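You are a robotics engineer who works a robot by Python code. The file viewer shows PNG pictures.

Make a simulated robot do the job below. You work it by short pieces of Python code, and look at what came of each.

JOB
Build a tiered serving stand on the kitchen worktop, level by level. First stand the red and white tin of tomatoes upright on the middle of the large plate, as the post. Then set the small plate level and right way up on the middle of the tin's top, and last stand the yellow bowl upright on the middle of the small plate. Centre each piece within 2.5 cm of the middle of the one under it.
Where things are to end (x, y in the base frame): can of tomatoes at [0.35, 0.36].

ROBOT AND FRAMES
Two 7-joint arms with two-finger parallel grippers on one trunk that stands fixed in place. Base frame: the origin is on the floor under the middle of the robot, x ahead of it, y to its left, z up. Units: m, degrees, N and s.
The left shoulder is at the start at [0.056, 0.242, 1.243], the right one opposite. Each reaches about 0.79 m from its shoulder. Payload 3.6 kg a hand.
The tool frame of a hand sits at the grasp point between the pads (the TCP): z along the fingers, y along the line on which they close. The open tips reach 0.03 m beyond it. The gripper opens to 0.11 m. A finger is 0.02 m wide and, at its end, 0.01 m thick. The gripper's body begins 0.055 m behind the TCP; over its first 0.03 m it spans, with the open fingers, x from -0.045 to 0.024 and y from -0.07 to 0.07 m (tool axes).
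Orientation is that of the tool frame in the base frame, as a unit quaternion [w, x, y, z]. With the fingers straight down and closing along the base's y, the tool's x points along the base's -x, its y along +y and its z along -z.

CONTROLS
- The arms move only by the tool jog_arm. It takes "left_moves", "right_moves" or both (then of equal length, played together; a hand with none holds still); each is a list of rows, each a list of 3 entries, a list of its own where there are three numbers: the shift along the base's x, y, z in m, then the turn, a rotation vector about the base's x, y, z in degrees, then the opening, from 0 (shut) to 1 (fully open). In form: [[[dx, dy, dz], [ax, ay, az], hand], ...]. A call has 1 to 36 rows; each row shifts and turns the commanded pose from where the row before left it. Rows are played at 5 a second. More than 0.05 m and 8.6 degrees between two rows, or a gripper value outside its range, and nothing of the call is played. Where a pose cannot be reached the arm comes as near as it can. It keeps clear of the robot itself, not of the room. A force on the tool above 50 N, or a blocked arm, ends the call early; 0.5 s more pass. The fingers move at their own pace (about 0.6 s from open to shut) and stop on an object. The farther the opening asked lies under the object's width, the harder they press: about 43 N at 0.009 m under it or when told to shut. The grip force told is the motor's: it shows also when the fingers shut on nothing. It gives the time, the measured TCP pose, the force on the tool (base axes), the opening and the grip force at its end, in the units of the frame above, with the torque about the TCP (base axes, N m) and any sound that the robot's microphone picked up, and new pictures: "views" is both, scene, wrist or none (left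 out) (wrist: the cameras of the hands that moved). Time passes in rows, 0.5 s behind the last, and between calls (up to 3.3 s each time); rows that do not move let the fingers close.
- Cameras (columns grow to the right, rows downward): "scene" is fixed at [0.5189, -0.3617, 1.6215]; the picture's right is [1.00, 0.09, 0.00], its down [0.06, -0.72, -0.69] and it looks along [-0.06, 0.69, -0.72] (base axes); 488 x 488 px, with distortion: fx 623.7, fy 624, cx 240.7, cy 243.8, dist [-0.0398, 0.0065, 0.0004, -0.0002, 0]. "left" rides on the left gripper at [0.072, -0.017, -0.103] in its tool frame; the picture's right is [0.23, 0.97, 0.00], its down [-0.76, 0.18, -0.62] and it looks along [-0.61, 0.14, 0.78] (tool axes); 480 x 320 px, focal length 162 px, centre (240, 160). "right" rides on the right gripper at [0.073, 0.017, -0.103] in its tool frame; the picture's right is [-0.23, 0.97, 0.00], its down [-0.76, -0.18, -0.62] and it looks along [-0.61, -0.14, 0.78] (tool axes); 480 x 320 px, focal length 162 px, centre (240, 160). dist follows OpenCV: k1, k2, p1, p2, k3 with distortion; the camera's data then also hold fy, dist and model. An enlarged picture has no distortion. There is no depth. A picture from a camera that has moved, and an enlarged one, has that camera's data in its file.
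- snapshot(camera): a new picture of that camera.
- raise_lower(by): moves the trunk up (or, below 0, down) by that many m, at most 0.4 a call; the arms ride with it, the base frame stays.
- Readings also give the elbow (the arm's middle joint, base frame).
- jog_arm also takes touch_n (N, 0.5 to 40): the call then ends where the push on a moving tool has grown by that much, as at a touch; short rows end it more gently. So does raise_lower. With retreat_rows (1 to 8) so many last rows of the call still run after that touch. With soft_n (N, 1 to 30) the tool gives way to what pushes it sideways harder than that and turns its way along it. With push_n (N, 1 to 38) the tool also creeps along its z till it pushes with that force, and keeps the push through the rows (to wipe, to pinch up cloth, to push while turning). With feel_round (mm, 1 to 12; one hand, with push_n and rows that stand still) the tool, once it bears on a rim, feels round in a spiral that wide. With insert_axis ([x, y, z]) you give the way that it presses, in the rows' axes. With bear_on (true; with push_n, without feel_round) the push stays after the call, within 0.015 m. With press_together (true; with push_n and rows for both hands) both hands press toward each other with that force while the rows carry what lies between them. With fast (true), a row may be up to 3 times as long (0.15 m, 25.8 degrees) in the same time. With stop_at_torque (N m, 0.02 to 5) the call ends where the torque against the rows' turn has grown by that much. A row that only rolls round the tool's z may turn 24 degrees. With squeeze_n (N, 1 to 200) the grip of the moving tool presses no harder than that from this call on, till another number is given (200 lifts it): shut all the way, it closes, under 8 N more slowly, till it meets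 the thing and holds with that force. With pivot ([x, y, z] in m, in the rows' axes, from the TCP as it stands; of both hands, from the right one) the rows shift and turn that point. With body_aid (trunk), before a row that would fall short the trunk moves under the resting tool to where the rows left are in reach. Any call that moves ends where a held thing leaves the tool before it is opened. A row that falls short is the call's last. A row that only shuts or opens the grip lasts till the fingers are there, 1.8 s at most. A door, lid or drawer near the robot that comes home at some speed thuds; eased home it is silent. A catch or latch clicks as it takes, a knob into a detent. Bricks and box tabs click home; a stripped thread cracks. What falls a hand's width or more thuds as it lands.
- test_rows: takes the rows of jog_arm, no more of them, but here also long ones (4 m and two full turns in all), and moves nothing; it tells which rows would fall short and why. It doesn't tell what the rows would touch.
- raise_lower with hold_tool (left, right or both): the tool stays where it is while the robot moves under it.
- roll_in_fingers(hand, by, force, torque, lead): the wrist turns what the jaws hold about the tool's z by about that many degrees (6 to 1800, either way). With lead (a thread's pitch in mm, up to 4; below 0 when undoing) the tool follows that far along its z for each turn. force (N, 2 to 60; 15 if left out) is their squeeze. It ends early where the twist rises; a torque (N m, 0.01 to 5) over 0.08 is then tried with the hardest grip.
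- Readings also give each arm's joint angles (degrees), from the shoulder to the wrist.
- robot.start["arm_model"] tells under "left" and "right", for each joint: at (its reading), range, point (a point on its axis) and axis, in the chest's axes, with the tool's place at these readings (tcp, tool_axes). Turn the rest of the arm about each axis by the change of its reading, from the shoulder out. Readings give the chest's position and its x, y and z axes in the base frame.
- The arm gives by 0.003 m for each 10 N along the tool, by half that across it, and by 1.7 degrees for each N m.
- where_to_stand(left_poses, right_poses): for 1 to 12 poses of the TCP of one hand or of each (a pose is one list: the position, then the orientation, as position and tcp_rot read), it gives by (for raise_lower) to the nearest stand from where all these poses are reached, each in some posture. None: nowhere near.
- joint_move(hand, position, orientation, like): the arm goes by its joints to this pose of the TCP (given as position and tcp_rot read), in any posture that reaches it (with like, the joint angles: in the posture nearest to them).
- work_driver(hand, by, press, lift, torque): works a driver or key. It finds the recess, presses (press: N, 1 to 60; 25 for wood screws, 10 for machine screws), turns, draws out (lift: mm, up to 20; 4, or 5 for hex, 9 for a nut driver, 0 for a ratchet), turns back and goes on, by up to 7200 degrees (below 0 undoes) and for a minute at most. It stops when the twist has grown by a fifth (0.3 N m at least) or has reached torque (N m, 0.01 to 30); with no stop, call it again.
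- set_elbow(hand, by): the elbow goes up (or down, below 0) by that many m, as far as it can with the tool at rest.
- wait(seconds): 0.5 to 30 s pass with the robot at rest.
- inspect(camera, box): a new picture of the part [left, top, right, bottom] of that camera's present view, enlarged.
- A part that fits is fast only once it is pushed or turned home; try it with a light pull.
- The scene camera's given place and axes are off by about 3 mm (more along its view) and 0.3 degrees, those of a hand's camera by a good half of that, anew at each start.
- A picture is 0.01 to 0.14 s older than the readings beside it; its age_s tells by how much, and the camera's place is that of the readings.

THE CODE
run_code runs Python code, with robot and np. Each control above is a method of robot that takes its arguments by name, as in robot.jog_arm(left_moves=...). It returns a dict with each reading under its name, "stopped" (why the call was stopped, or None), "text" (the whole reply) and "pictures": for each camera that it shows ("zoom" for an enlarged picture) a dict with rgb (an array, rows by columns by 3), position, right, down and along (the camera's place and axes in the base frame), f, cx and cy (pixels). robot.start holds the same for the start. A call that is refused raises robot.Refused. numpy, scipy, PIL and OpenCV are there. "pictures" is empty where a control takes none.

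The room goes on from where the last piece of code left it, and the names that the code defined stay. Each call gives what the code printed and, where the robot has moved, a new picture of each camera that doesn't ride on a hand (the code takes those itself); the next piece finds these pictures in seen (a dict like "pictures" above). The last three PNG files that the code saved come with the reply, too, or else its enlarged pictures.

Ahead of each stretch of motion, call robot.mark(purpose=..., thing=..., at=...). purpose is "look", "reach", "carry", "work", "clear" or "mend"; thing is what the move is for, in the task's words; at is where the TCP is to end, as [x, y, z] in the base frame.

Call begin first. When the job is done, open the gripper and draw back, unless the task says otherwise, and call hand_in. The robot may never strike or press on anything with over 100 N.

Request:
begin()

```text
The code runs in /workdir/runs/start0.
time_s: 0.0
left_position: [0.3921, 0.4148, 1.2494]
left_tcp_rot: [0.001, 0.0, 1.0, 0.0]
left_ft_force: [0.3, 0.0, 0.2]
left_torque: [0.01, 0.0, -0.01]
left_opening: 0.1099
left_gripper_force: 0.0
left_joint angles: [151.2, 70.0, -121.1, 101.6, 163.9, -137.8, 82.3]
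left_elbow: [0.1436, 0.5261, 1.3416]
right_position: [0.4124, -0.0035, 1.2608]
right_tcp_rot: [0.0, 0.0, 1.0, 0.0]
right_ft_force: [0.0, 0.2, 0.3]
right_torque: [0.01, 0.0, 0.01]
right_opening: 0.11
right_gripper_force: 0.1
right_joint angles: [130.2, 11.3, -95.3, 87.1, -94.3, 114.6, -142.7]
right_elbow: [0.3128, -0.276, 1.4173]
trunk travel left (down, up): [-0.358, 0.405]
chest position: [0.0368, 0.0004, 1.2441]
chest axes: [[0.9949, 0.0, -0.1008], [0.0, 1.0, -0.0002], [0.1008, 0.0002, 0.9949]]
at 0 s; pictures: scene
```

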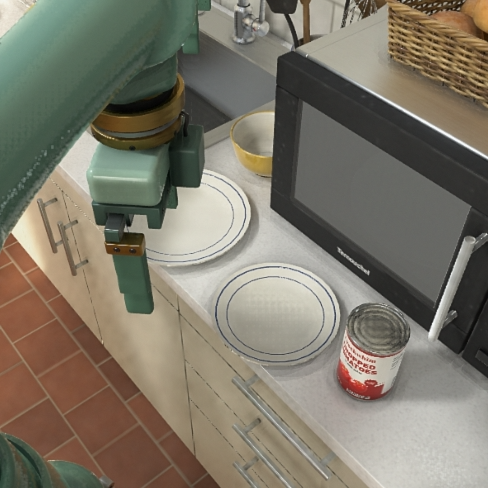

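```python
import numpy as np, json
from PIL import Image
print(robot.start.keys())
for k,v in robot.start.items():
    if k not in ('pictures','text'): print(k, v)
for k,p in robot.start['pictures'].items():
    print(k,{a:b for a,b in p.items() if a!='rgb'})
L=robot.snapshot(camera='left'); R=robot.snapshot(camera='right')
for r in (L,R):
    for k,p in r['pictures'].items():
        print(k,{a:b for a,b in p.items() if a!='rgb'})
        Image.fromarray(p['rgb']).resize((960,640),Image.LANCZOS).save(k+'0.png')
Image.fromarray(robot.start['pictures']['scene']['rgb']).resize((976,976),Image.LANCZOS).save('scene0.png')
```

```text
dict_keys(['stopped', 'text', 'time_s', 'left_position', 'left_tcp_rot', 'left_ft_force', 'left_torque', 'left_opening', 'left_gripper_force', 'left_joint angles', 'left_elbow', 'right_position', 'right_tcp_rot', 'right_ft_force', 'right_torque', 'right_opening', 'right_gripper_force', 'right_joint angles', 'right_elbow', 'trunk travel left (down, up)', 'chest position', 'chest axes', 'pictures', 'arm_model'])
stopped None
time_s 0.0
left_position [0.3921, 0.4148, 1.2494]
left_tcp_rot [0.001, 0.0, 1.0, 0.0]
left_ft_force [0.3, 0.0, 0.2]
left_torque [0.01, 0.0, -0.01]
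left_opening 0.1099
left_gripper_force 0.0
left_joint angles [151.2, 70.0, -121.1, 101.6, 163.9, -137.8, 82.3]
left_elbow [0.1436, 0.5261, 1.3416]
right_position [0.4124, -0.0035, 1.2608]
right_tcp_rot [0.0, 0.0, 1.0, 0.0]
right_ft_force [0.0, 0.2, 0.3]
right_torque [0.01, 0.0, 0.01]
right_opening 0.11
right_gripper_force 0.1
right_joint angles [130.2, 11.3, -95.3, 87.1, -94.3, 114.6, -142.7]
right_elbow [0.3128, -0.276, 1.4173]
trunk travel left (down, up) [-0.358, 0.405]
chest position [0.0368, 0.0004, 1.2441]
chest axes [[0.9949, 0.0, -0.1008], [0.0, 1.0, -0.0002], [0.1008, 0.0002, 0.9949]]
arm_model {'left': {'at': [151.16, 70.03, -121.09, 101.6, 163.86, -137.75, 82.32], 'range': [[-66.0, 170.0], [-23.0, 147.0], [-147.0, 147.0], [2.0, 144.0], [-164.0, 164.0], [-164.0, 164.0], [-172.0, 172.0]], 'point': [[0.0194, 0.1734, 0.0003], [0.0194, 0.2415, 0.0003], [0.0348, 0.3294, 0.0283], [0.0953, 0.5262, 0.107], [0.1777, 0.5075, 0.1538], [0.3324, 0.4143, 0.2296], [0.338, 0.4143, 0.1749]], 'axis': [[0.0, -1.0, -0.0002], [-0.8762, -0.0001, 0.482], [-0.1646, -0.9398, -0.2994], [0.5164, 0.1765, -0.8379], [-0.7901, 0.4756, -0.3868], [-0.9042, -0.1164, 0.4109], [-0.1011, 0.0001, 0.9949]], 'slides': [False, False, False, False, False, False, False], 'tcp': [0.3517, 0.4143, 0.0406], 'tool_axes': [[-0.9949, -0.0007, -0.1011], [-0.0007, 1.0, -0.0002], [0.1011, -0.0001, -0.9949]]}, 'right': {'at': [130.21, 11.33, -95.32, 87.06, -94.29, 114.63, -142.74], 'range': [[-66.0, 170.0], [-23.0, 147.0], [-147.0, 147.0], [2.0, 144.0], [-164.0, 164.0], [-164.0, 164.0], [-172.0, 172.0]], 'point': [[0.0194, -0.1739, 0.0002], [0.0194, -0.242, 0.0002], [0.0895, -0.2603, 0.0594], [0.2591, -0.2748, 0.1994], [0.3033, -0.1931, 0.2259], [0.3518, -0.0041, 0.2431], [0.3573, -0.004, 0.1884]], 'axis': [[0.0,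 -1.0, -0.0002], [0.6459, 0.0002, -0.7634], [0.7485, -0.1965, 0.6333], [-0.6292, 0.0907, 0.7719], [0.2472, 0.9649, 0.0882], [-0.4718, 0.6895, -0.5496], [0.0999, 0.0007, -0.995]], 'slides': [False, False, False, False, False, False, False], 'tcp': [0.3707, -0.004, 0.0541], 'tool_axes': [[-0.995, -0.0002, -0.0999], [-0.0002, 1.0, 0.0007], [0.0999, 0.0007, -0.995]]}}
scene {'position': array([ 0.5189, -0.3617,  1.6215]), 'right': array([0.9961, 0.0878, 0.    ]), 'down': array([ 0.0637, -0.7222, -0.6887]), 'along': array([-0.0605,  0.6861, -0.725 ]), 'f': 623.7, 'cx': 240.7, 'cy': 243.8, 'fy': 624.0, 'dist': array([-0.0398,  0.0065,  0.0004, -0.0002,  0.    ]), 'model': 'radial', 'age_s': 0.055}
right {'position': array([0.3385, 0.0131, 1.3641]), 'right': array([ 2.272e-01,  9.739e-01, -3.000e-04]), 'down': array([ 0.7619, -0.1775,  0.6229]), 'along': array([ 0.6065, -0.1418, -0.7824]), 'f': 162.1, 'cx': 240.0, 'cy': 160.0, 'age_s': 0.036}
left {'position': array([0.3198, 0.3977, 1.3527]), 'right': array([-0.2287,  0.9735, -0.0016]), 'down': array([0.7608, 0.1797, 0.6236]), 'along': array([ 0.6074,  0.1415, -0.7817]), 'f': 162.1, 'cx': 240.0, 'cy': 160.0, 'age_s': 0.033}
left {'position': array([0.3198, 0.3977, 1.3527]), 'right': array([-0.2287,  0.9735, -0.0016]), 'down': array([0.7608, 0.1797, 0.6236]), 'along': array([ 0.6074,  0.1415, -0.7817]), 'f': 162.1, 'cx': 240.0, 'cy': 160.0, 'age_s': 0.033}
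right {'position': array([0.3385, 0.0131, 1.3641]), 'right': array([ 2.272e-01,  9.739e-01, -3.000e-04]), 'down': array([ 0.7619, -0.1775,  0.6229]), 'along': array([ 0.6065, -0.1418, -0.7824]), 'f': 162.1, 'cx': 240.0, 'cy': 160.0, 'age_s': 0.036}
at 0 s; pictures: left0.png, right0.png, scene0.png
```

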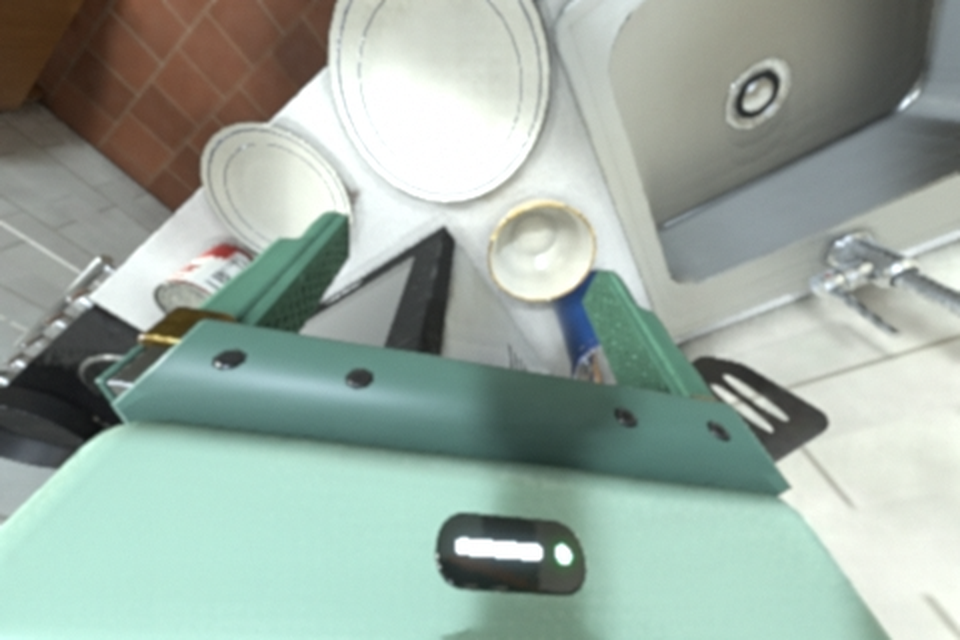

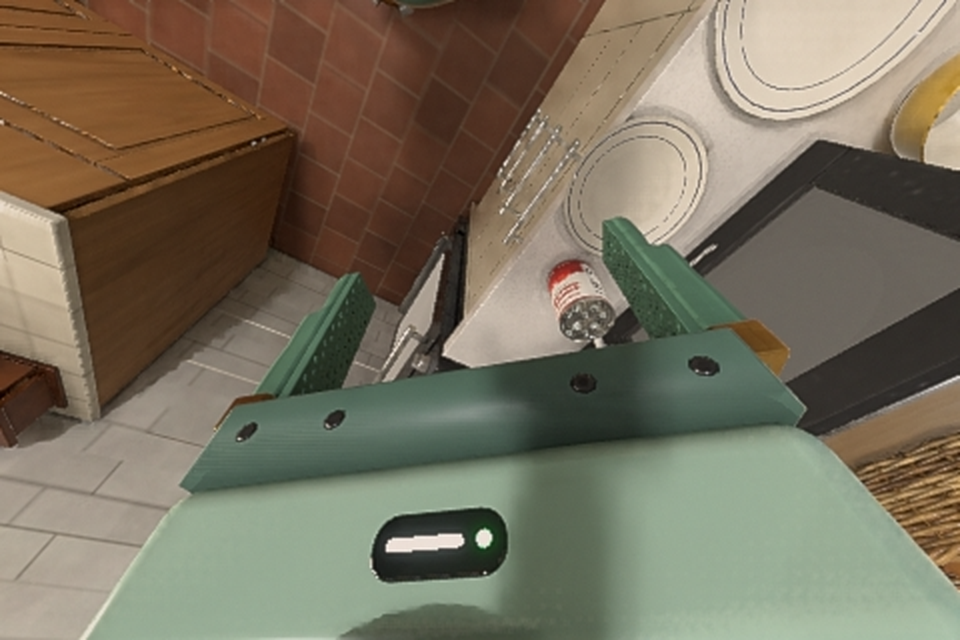

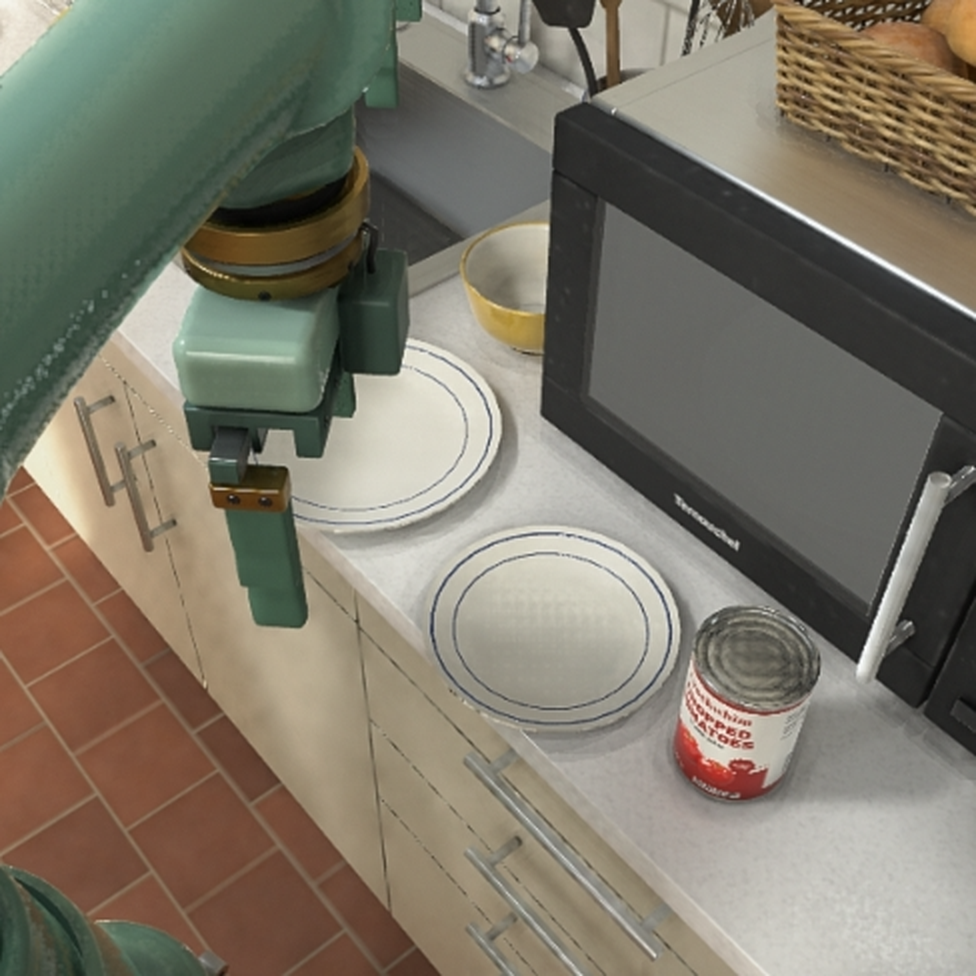

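```python
import cv2
from scipy.spatial.transform import Rotation as Rot
from scipy.optimize import least_squares
S0=robot.start['pictures']['scene']; L0=L['pictures']['left']; R0=R['pictures']['right']
def ray(p,u,v):
    f=p['f']; fy=p.get('fy',f)
    if p.get('dist') is not None:
        K=np.array([[f,0,p['cx']],[0,fy,p['cy']],[0,0,1.]])
        x,y=cv2.undistortPoints(np.array([[[u,v]]],float),K,np.array(p['dist'],float))[0,0]
    else: x,y=(u-p['cx'])/f,(v-p['cy'])/fy
    d=np.array(p['right'])*x+np.array(p['down'])*y+np.array(p['along'])
    return np.array(p['position']),d/np.linalg.norm(d)
def onz(p,u,v,z):
    o,d=ray(p,u,v); return o+d*(z-o[2])/d[2]
def proj(p,P):
    P=np.atleast_2d(P)-np.array(p['position'])
    z=P@np.array(p['along']); x=P@np.array(p['right'])/z; y=P@np.array(p['down'])/z
    if p.get('dist') is not None:
        k1,k2,p1,p2,k3=p['dist']; r2=x*x+y*y; s=1+k1*r2+k2*r2**2+k3*r2**3
        x,y=x*s+2*p1*x*y+p2*(r2+2*x*x), y*s+p1*(r2+2*y*y)+2*p2*x*y
    return np.c_[x*p['f']+p['cx'],y*p.get('fy',p['f'])+p['cy']]
def tri(obs):
    A=np.zeros((3,3));b=np.zeros(3)
    for p,u,v in obs:
        o,d=ray(p,u,v);M=np.eye(3)-np.outer(d,d);A+=M;b+=M@o
    X=np.linalg.solve(A,b)
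    return X,[np.linalg.norm(np.cross(X-ray(*q)[0],ray(*q)[1])) for q in obs]
Z={}
def zoom(name,cam,box):
    r=robot.inspect(camera=cam,box=box); p=r['pictures']['zoom']; Z[name]=p
    Image.fromarray(p['rgb']).save(name+'.png'); print(name,p['rgb'].shape,{a:b for a,b in p.items() if a!='rgb'})
    return p
zoom('s_can','scene',[310,285,440,415]);zoom('s_sp','scene',[200,240,355,395]);zoom('s_lp','scene',[130,100,300,280])
```

```text
s_can (488, 488, 3) {'position': array([ 0.5189, -0.3617,  1.6215]), 'right': array([0.9961, 0.0878, 0.    ]), 'down': array([ 0.0637, -0.7222, -0.6887]), 'along': array([-0.0605,  0.6861, -0.725 ]), 'f': 2317.4, 'cx': -257.7, 'cy': -152.7, 'age_s': 0.055}
s_sp (488, 488, 3) {'position': array([ 0.5189, -0.3617,  1.6215]), 'right': array([0.9961, 0.0878, 0.    ]), 'down': array([ 0.0637, -0.7222, -0.6887]), 'along': array([-0.0605,  0.6861, -0.725 ]), 'f': 1958.1, 'cx': 127.8, 'cy': 11.9, 'age_s': 0.055}
s_lp (488, 488, 3) {'position': array([ 0.5189, -0.3617,  1.6215]), 'right': array([0.9961, 0.0878, 0.    ]), 'down': array([ 0.0637, -0.7222, -0.6887]), 'along': array([-0.0605,  0.6861, -0.725 ]), 'f': 1686.7, 'cx': 313.6, 'cy': 390.1, 'age_s': 0.055}
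at 0 s; pictures: s_can.png, s_sp.png, s_lp.png
```

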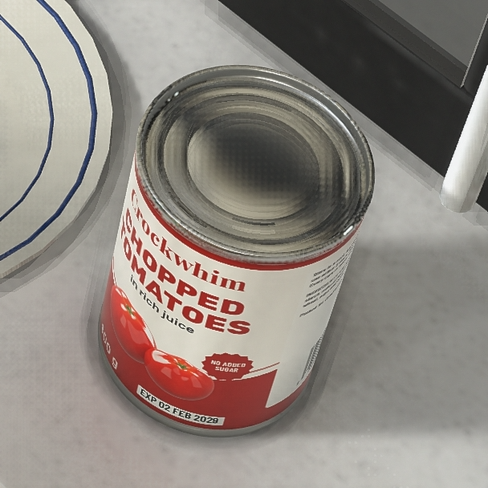

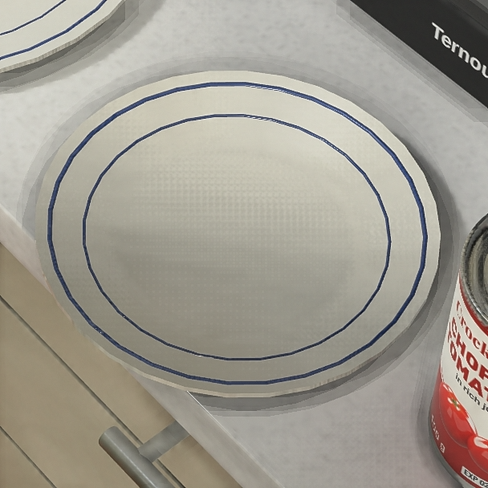

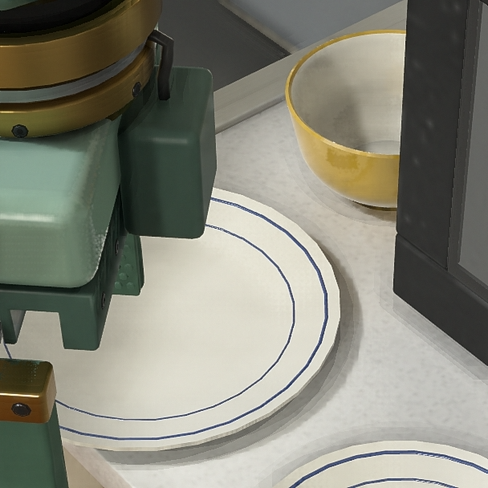

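```python
zoom('l_a','left',[150,0,320,170]);zoom('l_b','left',[60,40,200,180]);zoom('r_a','right',[250,40,390,180])
```

```text
l_a (320, 480, 3) {'position': array([0.3198, 0.3977, 1.3527]), 'right': array([-0.2287,  0.9735, -0.0016]), 'down': array([0.7608, 0.1797, 0.6236]), 'along': array([ 0.6074,  0.1415, -0.7817]), 'f': 305.1, 'cx': 249.4, 'cy': 301.2, 'age_s': 0.033}
l_b (320, 480, 3) {'position': array([0.3198, 0.3977, 1.3527]), 'right': array([-0.2287,  0.9735, -0.0016]), 'down': array([0.7608, 0.1797, 0.6236]), 'along': array([ 0.6074,  0.1415, -0.7817]), 'f': 370.5, 'cx': 491.4, 'cy': 274.3, 'age_s': 0.033}
r_a (320, 480, 3) {'position': array([0.3385, 0.0131, 1.3641]), 'right': array([ 2.272e-01,  9.739e-01, -3.000e-04]), 'down': array([ 0.7619, -0.1775,  0.6229]), 'along': array([ 0.6065, -0.1418, -0.7824]), 'f': 370.5, 'cx': 57.1, 'cy': 274.3, 'age_s': 0.036}
at 0 s; pictures: l_a.png, l_b.png, r_a.png
```

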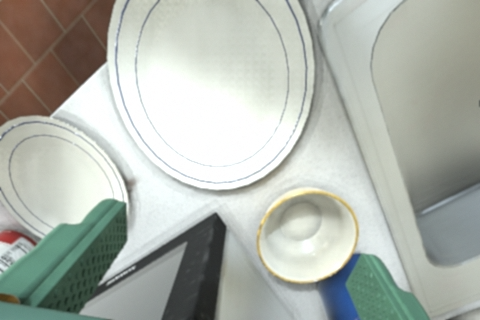

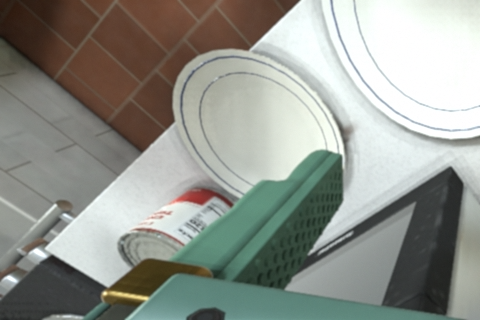

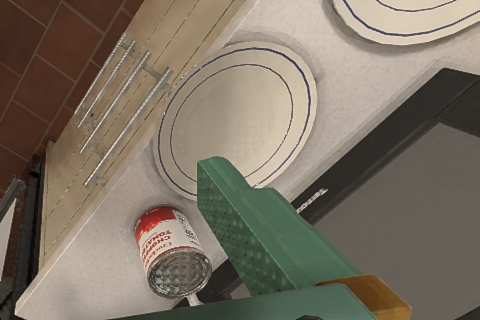

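```python
print('sp',tri([(Z['s_sp'],237,232),(Z['r_a'],237,122),(Z['l_b'],258,130)]))
print('can top',tri([(Z['s_can'],255,160),(Z['r_a'],180,271)]))
print('mw corner bottom',tri([(Z['s_lp'],393,291),(Z['r_a'],443,68),(Z['l_a'],216,213)]))
def fitcirc(obs,x0,fixz=None):
    def res(x):
        z=x[2] if fixz is None else fixz
        out=[]
        for p,pts in obs:
            t=np.linspace(0,2*np.pi,1440)
            c=proj(p,np.c_[x[0]+x[3]*np.cos(t),x[1]+x[3]*np.sin(t),np.full_like(t,z)])
            d=np.linalg.norm(np.array([x[0],x[1],z])-p['position'])
            for q in pts:
                P=onz(p,q[0],q[1],z); sg=np.sign(np.hypot(P[0]-x[0],P[1]-x[1])-x[3])
                i=np.argmin(np.linalg.norm(c-q,axis=1)); tn=c[(i+1)%1440]-c[i-1]; tn/=np.linalg.norm(tn)
                e=np.array(q)-c[i]
                out.append(sg*abs(e[0]*tn[1]-e[1]*tn[0])*d/p['f'])
        return np.array(out)*1000
    r=least_squares(res,x0,diff_step=1e-4,x_scale=0.01)
    return r.x,np.round(r.fun,1)
print('sp outer blue',fitcirc([(Z['s_sp'],[(50,235),(237,84),(425,240),(237,383),(100,333),(380,143),(98,133),(380,330)]),
  (Z['r_a'],[(158,142),(310,100),(255,48),(190,76),(280,168),(175,187)]),
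  (Z['l_b'],[(181,102),(225,55),(300,91),(200,162)])],[.55,.15,.92,.09]))
print('sp rim',fitcirc([(Z['s_sp'],[(35,235),(237,71),(440,240),(237,396)]),
  (Z['r_a'],[(153,142),(317,98),(255,41)]),
  (Z['l_b'],[(173,102),(225,49),(343,150)])],[.55,.15,.92,.1]))
print('lp rim',fitcirc([(Z['s_lp'],[(340,300),(300,226),(230,192),(140,449),(260,417),(310,372)]),
  (Z['l_a'],[(108,50),(315,65),(215,189),(140,150),(285,150)]),
  (Z['r_a'],[(400,44),(338,10),(460,30)])],[.35,.36,.92,.13]))
print('bowl rim',fitcirc([(Z['s_lp'],[(286,92),(310,53),(380,31),(320,138),(385,156)]),
  (Z['l_a'],[(257,238),(308,187),(358,230),(305,283)])],[.48,.5,.97,.06]))
print('can top',fitcirc([(Z['s_can'],[(135,145),(240,66),(375,180),(270,259),(165,90),(340,103),(170,220)]),
  (Z['r_a'],[(148,275),(180,247),(211,265),(175,298)])],[.68,.06,1.0,.038]))
```

```text
sp (array([0.51357767, 0.1755005 , 0.9226438 ]), [np.float64(0.008724368337434913), np.float64(0.009781224284589647), np.float64(0.005812848175325437)])
can top (array([0.64579921, 0.09633167, 1.00538482]), [np.float64(6.64928621479371e-06), np.float64(6.6492862147358076e-06)])
mw corner bottom (array([0.50223857, 0.38993367, 0.92282333]), [np.float64(0.002838189835721478), np.float64(0.0020944968509968645), np.float64(0.0017807977044556576)])
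sp outer blue (array([0.5201433 , 0.1746298 , 0.92658947, 0.0835925 ]), array([-0.3, -3.2,  0. ,  2.6,  2.4, -2.9, -4. ,  0.4, -3.4,  4.6,  3.2,
        0. ,  1.9, -1.4, -2.5,  1.5, -5.3,  3.5]))
sp rim (array([0.52005189, 0.17610088, 0.92644221, 0.09049086]), array([-0.4, -3.2, -0.1,  3.3, -3. ,  2.9,  1.2,  0.7, -1.1, -1.6]))
lp rim (array([0.35461132, 0.36119467, 0.92633415, 0.11488389]), array([ 1.1, -0.8, -2.5,  3.3,  2.7, -0. , -0.6,  2.6,  1.5,  3.3, -4.5,
       -0.6, -4.5,  2.9]))
bowl rim (array([0.49237133, 0.5185053 , 0.97307811, 0.06905141]), array([-0.6, -1.3, -1.5, -1.3, -1.8, -0.6,  3.7, -0.5,  2.2]))
can top (array([0.64512663, 0.09362617, 1.01000432, 0.03833469]), array([ 0.4, -0.5, -0.5,  0.1, -0.5, -0. ,  0.5, -1.3,  0.8, -0.1,  1.8]))
at 0 s; pictures: none, as the robot has not moved
```

```python
def circ(c,r,n=200):
    t=np.linspace(0,2*np.pi,n); return np.c_[c[0]+r*np.cos(t),c[1]+r*np.sin(t),np.full(n,c[2])]
def overlay(p,curves,name,s=2,pts=()):
    im=cv2.resize(p['rgb'],None,fx=s,fy=s,interpolation=cv2.INTER_CUBIC).copy()
    for C in curves:
        q=proj(p,C); q=(q+0.5)*s-0.5
        for a in q:
            if np.all(np.abs(a)<5000): cv2.circle(im,(int(round(a[0])),int(round(a[1]))),1,(255,0,255),-1)
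    Image.fromarray(im).save(name)
cs=[circ([0.5201,0.1746,0.9266],0.0836,80),circ([0.3546,0.3612,0.9263],0.1149,80),circ([0.4924,0.5185,0.9731],0.069,60),circ([0.6451,0.0936,1.01],0.0383,40)]
overlay(Z['s_sp'],cs,'o1.png');overlay(Z['r_a'],cs,'o2.png');overlay(Z['l_a'],cs,'o3.png')
```

```text
at 0 s; pictures: o1.png, o2.png, o3.png
```

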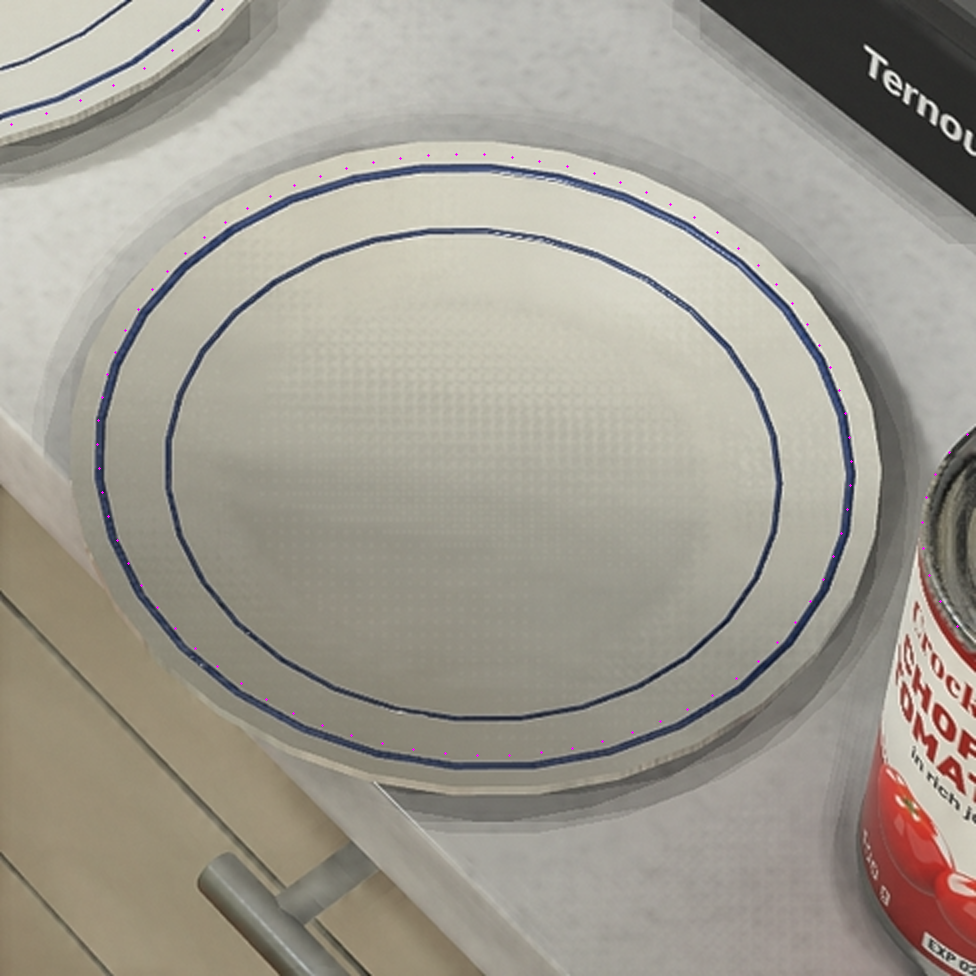

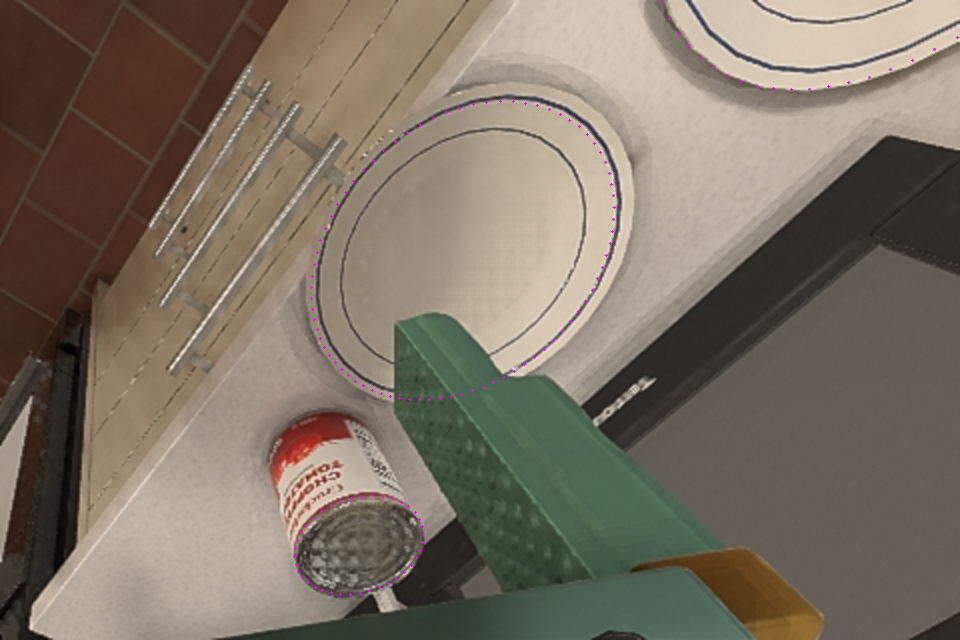

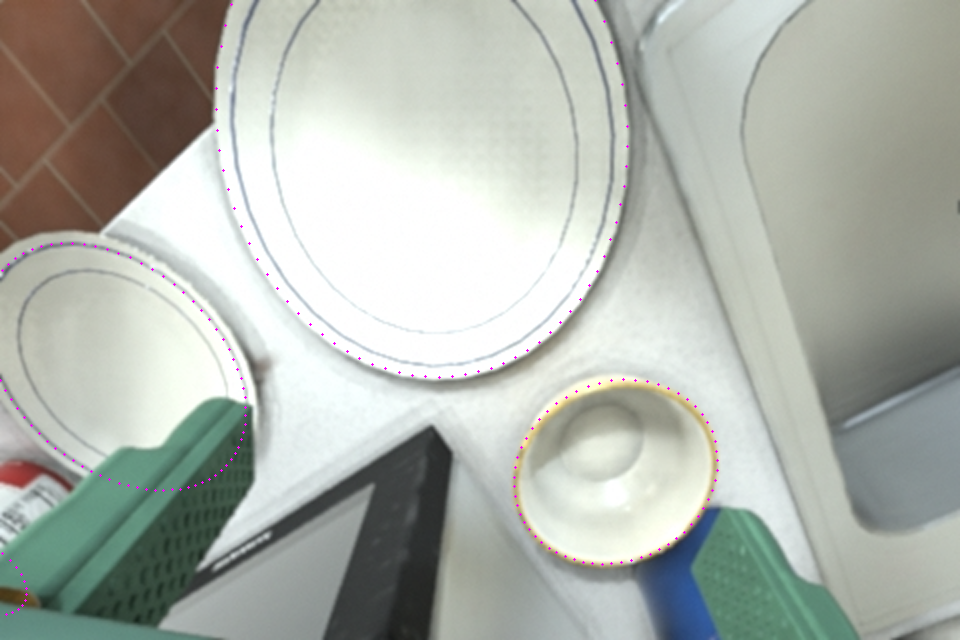

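```python
from scipy.ndimage import map_coordinates, gaussian_filter
def ringpts(p,c,r,w=0.007,n=72,mode='blue',thr=8):
    im=p['rgb'].astype(float)
    if mode=='blue': sc=-(im[...,0]+im[...,1])/2+0.5*im[...,2]
    elif mode=='yellow': sc=(im[...,0]+im[...,1])/2-im[...,2]
    sc=gaussian_filter(sc,0.6)
    out=[]
    for t in np.linspace(0,2*np.pi,n,endpoint=False):
        rr=np.linspace(r-w,r+w,57)
        q=proj(p,np.c_[c[0]+rr*np.cos(t),c[1]+rr*np.sin(t),np.full_like(rr,c[2])])
        if q.min()<1 or q[:,0].max()>im.shape[1]-2 or q[:,1].max()>im.shape[0]-2: continue
        v=map_coordinates(sc,[q[:,1],q[:,0]],order=3)
        i=np.argmax(v)
        if 4<i<52 and v[i]-max(v[:i].min(),v[i:].min())>thr: out.append(q[i])
    return np.array(out)
_=zoom('r_sp','right',[270,50,370,135]);_=zoom('r_lp','right',[345,0,480,90]);_=zoom('l_sp','left',[85,50,190,135])
```

```text
r_sp (320, 480, 3) {'position': array([0.3385, 0.0131, 1.3641]), 'right': array([ 2.272e-01,  9.739e-01, -3.000e-04]), 'down': array([ 0.7619, -0.1775,  0.6229]), 'along': array([ 0.6065, -0.1418, -0.7824]), 'f': 610.3, 'cx': -61.2, 'cy': 414.1, 'age_s': 0.036}
r_lp (320, 480, 3) {'position': array([0.3385, 0.0131, 1.3641]), 'right': array([ 2.272e-01,  9.739e-01, -3.000e-04]), 'down': array([ 0.7619, -0.1775,  0.6229]), 'along': array([ 0.6065, -0.1418, -0.7824]), 'f': 576.4, 'cx': -373.3, 'cy': 568.9, 'age_s': 0.036}
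l_sp (320, 480, 3) {'position': array([0.3198, 0.3977, 1.3527]), 'right': array([-0.2287,  0.9735, -0.0016]), 'down': array([0.7608, 0.1797, 0.6236]), 'along': array([ 0.6074,  0.1415, -0.7817]), 'f': 610.3, 'cx': 625.9, 'cy': 414.1, 'age_s': 0.033}
at 0 s; pictures: r_sp.png, r_lp.png, l_sp.png
```

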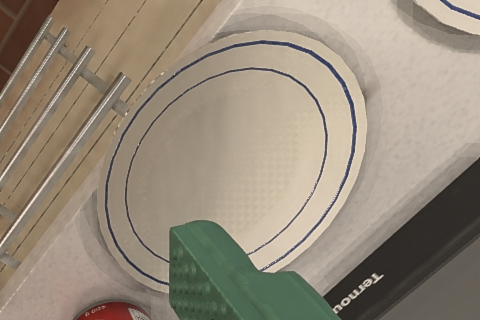

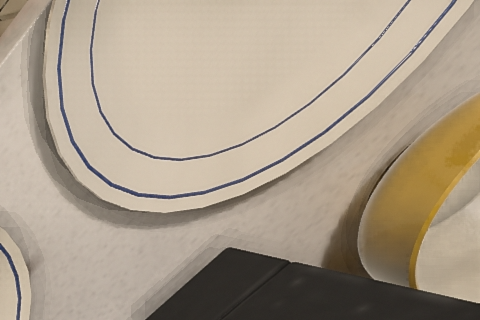

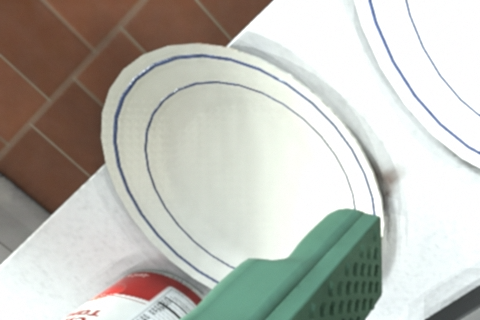

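```python
def fit1(p,pts,z):
    P=np.array([onz(p,u,v,z) for u,v in pts])[:,:2]
    x0=np.r_[P.mean(0),0.08]
    r=least_squares(lambda x:(np.linalg.norm(P-x[:2],axis=1)-x[2])*1000,x0,loss='soft_l1',f_scale=0.4)
    return np.round(r.x,4),np.round(np.median(np.abs(r.fun)),2),len(P)
D={}
for nm,c,r in [('s_sp',[.5201,.1695,.9266],.0836),('r_sp',[.5175,.178,.9266],.0836),('l_sp',[.517,.172,.9266],.0836)]:
    pts=ringpts(Z[nm],c,r); f=fit1(Z[nm],pts,c[2]); pts=ringpts(Z[nm],[f[0][0],f[0][1],c[2]],f[0][2],w=0.004); D[('spo',nm)]=pts
    f=fit1(Z[nm],pts,c[2]);print(nm,f)
    pts=ringpts(Z[nm],[f[0][0],f[0][1],c[2]-0.004],.068,w=0.006); D[('spi',nm)]=pts; print('  inner',fit1(Z[nm],pts,c[2]))
for nm,c,r in [('s_lp',[.3546,.357,.9266],.106),('r_lp',[.3546,.3612,.9266],.106),('l_a',[.3546,.3612,.9266],.106)]:
    pts=ringpts(Z[nm],c,r); f=fit1(Z[nm],pts,c[2]); pts=ringpts(Z[nm],[f[0][0],f[0][1],c[2]],f[0][2],w=0.004); D[('lpo',nm)]=pts
    f=fit1(Z[nm],pts,c[2]);print(nm,f)
    pts=ringpts(Z[nm],[f[0][0],f[0][1],c[2]-0.004],.086,w=0.007); D[('lpi',nm)]=pts; print('  inner',fit1(Z[nm],pts,c[2]))
```

```text
s_sp (array([0.5206, 0.1713, 0.0829]), np.float64(0.13), 72)
  inner (array([0.5203, 0.1672, 0.0673]), np.float64(0.11), 72)
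r_sp (array([0.5185, 0.1776, 0.083 ]), np.float64(0.13), 62)
  inner (array([0.5162, 0.1756, 0.067 ]), np.float64(0.11), 64)
l_sp (array([0.5206, 0.1764, 0.0837]), np.float64(0.13), 52)
  inner (array([0.5181, 0.179 , 0.0676]), np.float64(0.09), 53)
s_lp (array([0.3571, 0.3554, 0.1056]), np.float64(0.11), 38)
  inner (array([0.3583, 0.3501, 0.0855]), np.float64(0.14), 41)
r_lp (array([0.3555, 0.3626, 0.1062]), np.float64(0.15), 32)
  inner (array([0.3555, 0.3584, 0.0856]), np.float64(0.11), 32)
l_a (array([0.3551, 0.3615, 0.1066]), np.float64(0.15), 52)
  inner (array([0.3546, 0.3619, 0.0861]), np.float64(0.1), 48)
at 0 s; pictures: none, as the robot has not moved
```

```python
def adj(p,e):
    q=dict(p); Rm=Rot.from_rotvec(np.radians(e[3:6])).as_matrix()
    q['position']=np.array(p['position'])+e[:3]/1000
    for k in('right','down','along'): q[k]=Rm@np.array(p[k])
    return q
def rays(p,pts):
    pts=np.asarray(pts,float)
    x=(pts[:,0]-p['cx'])/p['f']; y=(pts[:,1]-p['cy'])/p['f']
    return np.outer(x,p['right'])+np.outer(y,p['down'])+np.array(p['along'])
def onzs(p,pts,z):
    d=rays(p,pts); return p['position']+d*((z-p['position'][2])/d[:,2])[:,None]
D[('can','s_can')]=np.array([(135,145),(240,66),(375,180),(270,259),(165,90),(340,103),(170,220)],float)
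D[('can','r_a')]=np.array([(148,275),(180,247),(211,265),(175,298)],float)
D[('bowl','s_lp')]=ringpts(Z['s_lp'],[0.4924,0.514,0.9731],0.067,mode='yellow',w=0.008)
D[('bowl','l_a')]=ringpts(Z['l_a'],[0.4924,0.5185,0.9731],0.067,mode='yellow',w=0.008)
print(len(D[('bowl','s_lp')]),len(D[('bowl','l_a')]))
names=['spo','spi','lpo','lpi','can','bowl']
def unpack(x):
    E={'s':x[0:6],'l':x[6:12],'r':x[12:18]}; y=x[18:]
    C={'spo':(y[0],y[1],y[2],y[3]),'spi':(y[0],y[1],y[4],y[5]),'lpo':(y[6],y[7],y[8],y[9]),'lpi':(y[6],y[7],y[10],y[11]),'can':tuple(y[12:16]),'bowl':tuple(y[16:20])}
    return E,C
def res(x):
    E,C=unpack(x); out=[]
    for (o,nm),pts in D.items():
        p=adj(Z[nm],E[nm[0]]); c=C[o]; P=onzs(p,pts,c[2])
        e=(np.hypot(P[:,0]-c[0],P[:,1]-c[1])-c[3])*1000
        out.append(e/(0.5 if o not in('can','bowl') else 1.0))
    out+= [E['s'][:3]/3,E['s'][3:]/0.25,E['l'][:3]/1.5,E['l'][3:]/0.15,E['r'][:3]/1.5,E['r'][3:]/0.15]
    return np.concatenate(out)
x0=np.r_[np.zeros(18),.519,.177,.926,.083,.921,.067,.355,.362,.926,.106,.921,.086,.645,.097,1.01,.038,.492,.5185,.973,.067]
r=least_squares(res,x0,loss='soft_l1',x_scale=np.r_[[1,1,1,.1,.1,.1]*3,[.001]*20])
E,C=unpack(r.x)
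np.set_printoptions(precision=4,suppress=True,linewidth=150)
for k in E: print(k,E[k])
for k in C: print(k,np.array(C[k]))
Sa=adj(S0,E['s']);La=adj(L0,E['l']);Ra=adj(R0,E['r'])
Za={k:adj(v,E[k[0]]) for k,v in Z.items()}
_=zoom('s_mw1','scene',[250,30,400,230]);_=zoom('s_mw2','scene',[380,200,488,400]);_=zoom('s_edge','scene',[130,240,400,488])
```

```text
31 71
s [-2.7594  2.591  -0.6249  0.1959 -0.0752  0.0344]
l [ 0.3217  0.1009 -1.463   0.0727  0.1511 -0.1388]
r [ 0.1948 -0.6429  2.0016 -0.1162  0.0533  0.2518]
spo [0.5183 0.1775 0.9263 0.0832]
spi [0.5183 0.1775 0.921  0.0681]
lpo [0.354  0.3622 0.9264 0.1062]
lpi [0.354  0.3622 0.9212 0.0868]
can [0.6413 0.0931 1.0175 0.0379]
bowl [0.489  0.5159 0.9806 0.066 ]
s_mw1 (488, 488, 3) {'position': array([ 0.5189, -0.3617,  1.6215]), 'right': array([0.9961, 0.0878, 0.    ]), 'down': array([ 0.0637, -0.7222, -0.6887]), 'along': array([-0.0605,  0.6861, -0.725 ]), 'f': 1510.6, 'cx': 38.3, 'cy': 521.4, 'age_s': 0.055}
s_mw2 (488, 488, 3) {'position': array([ 0.5189, -0.3617,  1.6215]), 'right': array([0.9961, 0.0878, 0.    ]), 'down': array([ 0.0637, -0.7222, -0.6887]), 'along': array([-0.0605,  0.6861, -0.725 ]), 'f': 1510.0, 'cx': -121.6, 'cy': 106.7, 'age_s': 0.055}
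s_edge (488, 488, 3) {'position': array([ 0.5189, -0.3617,  1.6215]), 'right': array([0.9961, 0.0878, 0.    ]), 'down': array([ 0.0637, -0.7222, -0.6887]), 'along': array([-0.0605,  0.6861, -0.725 ]), 'f': 1118.5, 'cx': 199.8, 'cy': 36.4, 'age_s': 0.055}
at 0 s; pictures: s_mw1.png, s_mw2.png, s_edge.png
```

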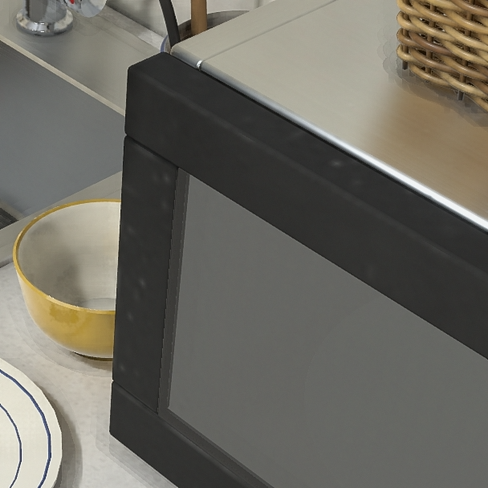

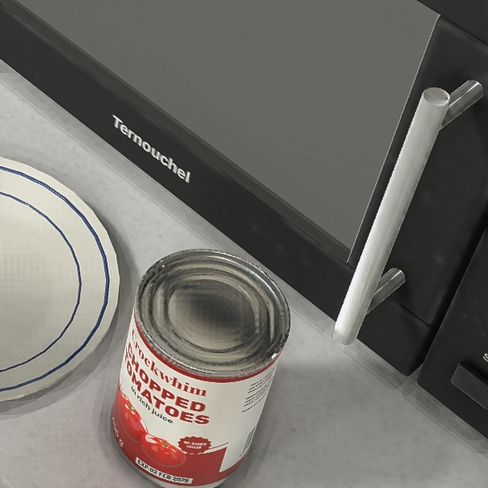

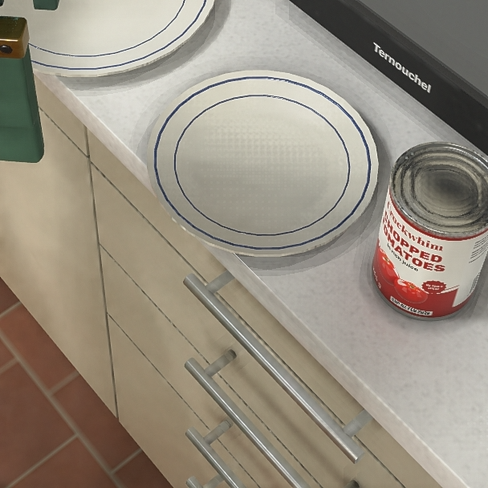

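```python
Za={k:adj(v,E[k[0]]) for k,v in Z.items()}
# can bottom
for z in (0.90,0.905,0.91):
    print(z,fit1(Za['s_can'],[(98,345),(110,385),(150,420),(215,436),(270,422),(305,390)],z), fit1(Za['r_a'],[(135,230),(143,213),(160,206),(178,210),(187,219)],z))
print('mw corner bottom',tri([(Za['s_lp'],393,291),(Za['r_lp'],228,248),(Za['l_a'],216,213)]))
for z in (0.905,):
    print('edge s',[onz(Za['s_sp'],u,v,z) for u,v in [(0,205),(185,391),(287,487)]])
    print('edge l',[onz(Za['l_sp'],u,v,z) for u,v in [(272,0),(228,46),(105,165),(0,264)]], onz(Za['l_b'],46,249,z))
    print('edge r',[onz(Za['r_a'],u,v,z) for u,v in [(16,304),(260,0)]])
cb=tri([(Za['s_lp'],393,291),(Za['r_lp'],228,248),(Za['l_a'],216,213)])[0]
print('mw bottom',[onz(Za['s_mw2'],u,v,cb[2]) for u,v in [(0,58),(235,236),(412,376)]])
# top of mw corner
o,d=ray(Za['s_mw1'],128,67); t=np.dot(cb[:2]-o[:2],d[:2])/np.dot(d[:2],d[:2]); print('mw top',o+t*d)
# handle: vertical line
o1,d1=ray(Za['s_mw2'],434,97); o2,d2=ray(Za['s_mw2'],345,335)
for zt in (1.10,1.12,1.14,1.16,1.18):
    P=o1+d1*(zt-o1[2])/d1[2]; t=np.dot(P[:2]-o2[:2],d2[:2])/np.dot(d2[:2],d2[:2]); print(P,o2+t*d2)
print('handle bottom',tri([(Za['s_mw2'],345,337),(Za['r_a'],191,296)]))
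_=zoom('r_can','right',[265,120,335,180])
```

```text
0.9 (array([0.6417, 0.0994, 0.0386]), np.float64(0.58), 6) (array([0.6503, 0.0957, 0.0379]), np.float64(0.41), 5)
0.905 (array([0.6408, 0.0962, 0.0383]), np.float64(0.57), 6) (array([0.647 , 0.0948, 0.0375]), np.float64(0.41), 5)
0.91 (array([0.6399, 0.093 , 0.038 ]), np.float64(0.57), 6) (array([0.6436, 0.0939, 0.0371]), np.float64(0.41), 5)
mw corner bottom (array([0.4997, 0.3901, 0.9265]), [np.float64(0.0010068340331868147), np.float64(0.0002546159577563019), np.float64(0.0011642871788572937)])
edge s [array([0.4088, 0.1946, 0.905 ]), array([0.5009, 0.1021, 0.905 ]), array([0.5457, 0.0599, 0.905 ])]
edge l [array([0.4013, 0.1964, 0.905 ]), array([0.433 , 0.1663, 0.905 ]), array([0.5299, 0.0697, 0.905 ]), array([ 0.63  , -0.0318,  0.905 ])] [ 0.7663 -0.1652  0.905 ]
edge r [array([ 0.7434, -0.1529,  0.905 ]), array([0.3992, 0.2055, 0.905 ])]
mw bottom [array([0.5341, 0.3537, 0.9265]), array([0.6768, 0.2164, 0.9265]), array([0.7655, 0.1266, 0.9265])]
mw top [0.4994 0.3901 1.1972]
[0.7383 0.1676 1.1   ] [0.7395 0.1671 0.9043]
[0.7298 0.1473 1.12  ] [0.7309 0.1469 0.9318]
[0.7212 0.1271 1.14  ] [0.7223 0.1267 0.9593]
[0.7127 0.1069 1.16  ] [0.7138 0.1065 0.9868]
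[0.7042 0.0867 1.18  ] [0.7052 0.0863 1.0143]
handle bottom (array([0.7185, 0.1158, 0.9758]), [np.float64(0.0023122589239136927), np.float64(0.0023122589239136697)])
r_can (320, 480, 3) {'position': array([0.3385, 0.0131, 1.3641]), 'right': array([ 0.2272,  0.9739, -0.0003]), 'down': array([ 0.7619, -0.1775,  0.6229]), 'along': array([ 0.6065, -0.1418, -0.7824]), 'f': 864.6, 'cx': -80.0, 'cy': 213.3, 'age_s': 0.036}
at 0 s; pictures: r_can.png
```

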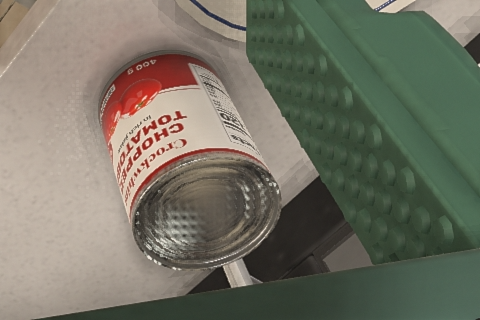

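```python
n_=np.array([1,1,0])/2**.5; t_=np.array([1,-1,0])/2**.5; up=np.array([0,0,1.])
def q2R(q): return Rot.from_quat([q[1],q[2],q[3],q[0]])
def R2q(Rr): x,y,z,w=Rr.as_quat(); return [float(w),float(x),float(y),float(z)]
def frame(zv,yv):
    zv=np.array(zv,float);zv/=np.linalg.norm(zv); yv=np.array(yv,float); yv-=zv*(yv@zv); yv/=np.linalg.norm(yv)
    return Rot.from_matrix(np.c_[np.cross(yv,zv),yv,zv])
def hdir(a): a=np.radians(a); return np.array([np.cos(a),np.sin(a),0])
def tiltgrip(yaw,tilt):
    h=hdir(yaw); return frame(h*np.sin(np.radians(tilt))-up*np.cos(np.radians(tilt)),hdir(yaw+90))
def plategrip(yaw,pitch,sgn):
    h=hdir(yaw); return frame(h*np.cos(np.radians(pitch))-up*np.sin(np.radians(pitch)),up*sgn)
def row(p0,R0_,p1,R1,o): return [list(map(float,np.array(p1)-p0)),list(map(float,np.degrees((R1*R0_.inv()).as_rotvec()))),float(o)]
st=robot.start
pL,RL=np.array(st['left_position']),q2R(st['left_tcp_rot']); pR,RR=np.array(st['right_position']),q2R(st['right_tcp_rot'])
for u,v in [(204,128),(203,186),(88,172),(91,122),(185,85)]: 
    o,d=ray(Sa,u,v); P=o+d*(pR[1]-o[1])/d[1]; print((u,v),RR.inv().apply(P-pR))
def seq(p,Rr,wps):
    rows=[]
    for p1,R1,o in wps: rows.append(row(p,Rr,p1,R1,o)); p,Rr=np.array(p1),R1
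    return rows
can=np.array([0.6413,0.0931,0.98]); LP=np.array([0.354,0.3622,0.985])
G=tiltgrip(45,30)
r=robot.test_rows(right_moves=seq(pR,RR,[(can-G.apply([0,0,.1]),G,1),(can,G,1),(can+[0,0,.05],G,1),(LP+[0,0,.05],tiltgrip(65,30),1),(LP,tiltgrip(65,30),1)]),
   left_moves=seq(pL,RL,[([.42,.58,1.22],tiltgrip(45,0),1)]*5))
print(r)
```

```text
(204, 128) [-0.0468 -0.     -0.1014]
(203, 186) [-0.0439 -0.     -0.0477]
(88, 172) [ 0.0442  0.     -0.055 ]
(91, 122) [ 0.0338 -0.     -0.1015]
(185, 85) [-0.0355 -0.     -0.1353]
{'stopped': None, 'text': 'right hand would fall short: row 1, 2, 3, 4, 5 (row 1: joint 7 at its end (1 is at the shoulder); short by 0.017 m and 3.0 degrees; no clear posture reaches the last pose from here; with body_aid the robot looks for a place from which the rows are in reach)', 'right hand would fall short': 'row 1, 2, 3, 4, 5 (row 1: joint 7 at its end (1 is at the shoulder); short by 0.017 m and 3.0 degrees; no clear posture reaches the last pose from here; with body_aid the robot looks for a place from which the rows are in reach)', 'pictures': {}}
at 0 s; pictures: scene
```

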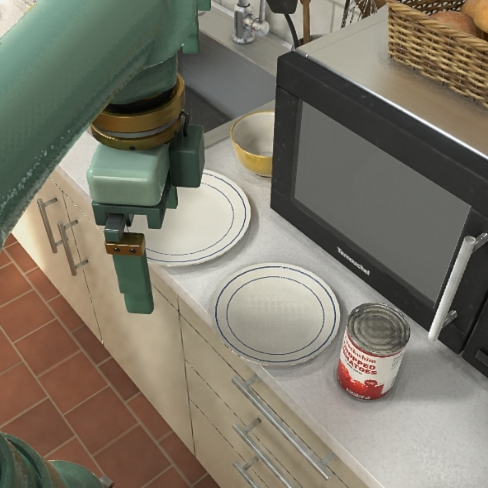

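```python
AM=robot.start['arm_model']
def chest(st): return np.array(st['chest position']),np.array(st['chest axes']).T
def fk(h,q,ch=None):
    m=AM[h]; cp,cR=ch or chest(robot.start)
    Rm=np.eye(3); t=np.zeros(3); pts=[]; axs=[]
    for i in range(7):
        a=np.array(m['axis'][i]); a=a/np.linalg.norm(a); p=np.array(m['point'][i])
        pts.append(cp+cR@(Rm@p+t)); axs.append(cR@Rm@a)
        Ri=Rot.from_rotvec(a*np.radians(q[i]-m['at'][i])).as_matrix()
        t=t+Rm@(p-Ri@p); Rm=Rm@Ri
    return cp+cR@(Rm@np.array(m['tcp'])+t), Rot.from_matrix(cR@Rm@np.array(m['tool_axes']).T), np.array(pts),np.array(axs)
for h in('left','right'):
    P,Rr,pts,axs=fk(h,AM[h]['at']); print(P,R2q(Rr)); print(pts)
def ik(h,P,Rr,q0,ch=None,w=1e-4):
    lo,hi=np.array(AM[h]['range']).T
    def f(q):
        p,r,_,_=fk(h,q,ch); return np.r_[(p-P)*10,(r*Rr.inv()).as_rotvec(),w*(q-q0)]
    r=least_squares(f,np.clip(q0,lo+1,hi-1),bounds=(lo,hi),max_nfev=60); return r.x,np.linalg.norm(r.fun[:6])
def short(r): return r['text'][:330]
for yaw in (0,20,45):
  for tilt in (10,30,50):
    G=tiltgrip(yaw,tilt)
    r=robot.test_rows(right_moves=seq(pR,RR,[(can-G.apply([0,0,.1]),G,1),(can,G,1)]))
    print('R',yaw,tilt,short(r))
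for yaw in (0,20,45):
  for tilt in (10,30,50):
    G=tiltgrip(yaw,tilt)
    r=robot.test_rows(left_moves=seq(pL,RL,[(pL+[0,-.02,0],RL,1),(can-G.apply([0,0,.1]),G,1),(can,G,1)]),right_moves=seq(pR,RR,[([.38,-.2,1.15],RR,1)]*3))
    print('L',yaw,tilt,short(r))
```

```text
[0.3908 0.4147 1.249 ] [0.00014920022819224236, -0.00035920048257064973, 0.9999999120563777, -0.00015684878670688376]
[[0.0561 0.1738 1.2424]
 [0.0561 0.2419 1.2424]
 [0.0743 0.3298 1.2687]
 [0.1424 0.5266 1.3408]
 [0.2291 0.5079 1.3791]
 [0.3906 0.4147 1.4389]
 [0.3907 0.4147 1.384 ]]
[ 0.4111 -0.0036  1.2606] [-0.00045276301652110687, -8.710191923621191e-05, 0.9999998613476511, 0.00025440830403255724]
[[ 0.0561 -0.1735  1.2424]
 [ 0.0561 -0.2416  1.2424]
 [ 0.1318 -0.2599  1.2942]
 [ 0.3147 -0.2744  1.4164]
 [ 0.3613 -0.1927  1.4383]
 [ 0.4113 -0.0037  1.4505]
 [ 0.4113 -0.0036  1.3955]]
R 0 10 right hand would fall short: row 1, 2 (row 1: joint 2, 7 at its end (1 is at the shoulder); short by 0.045 m and 1.0 degrees; the last pose is in reach with the trunk moved by -0.2 m; with body_aid the robot looks for a place from which the rows are in reach)
R 0 30 every row is in reach
R 0 50 every row is in reach
R 20 10 right hand would fall short: row 1, 2 (row 1: joint 7 at its end (1 is at the shoulder); short by 0.072 m and 6.0 degrees; the last pose is in reach with the trunk moved by -0.15 m; with body_aid the robot looks for a place from which the rows are in reach)
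R 20 30 every row is in reach
R 20 50 every row is in reach
R 45 10 right hand would fall short: row 1, 2 (row 1: joint 7 at its end (1 is at the shoulder); short by 0.141 m and 22.0 degrees; the last pose is in reach with the trunk moved by -0.15 m; with body_aid the robot looks for a place from which the rows are in reach)
R 45 30 right hand would fall short: row 1, 2 (row 1: joint 7 at its end (1 is at the shoulder); short by 0.017 m and 3.0 degrees; another posture of the arm reaches the last pose; with body_aid the robot looks for a place from which the rows are in reach)
R 45 50 every row is in reach
L 0 10 every row is in reach
L 0 30 every row is in reach
L 0 50 every row is in reach
L 20 10 every row is in reach
L 20 30 every row is in reach
L 20 50 every row is in reach
L 45 10 every row is in reach
L 45 30 every row is in reach
L 45 50 every row is in reach
at 0 s; pictures: scene
```

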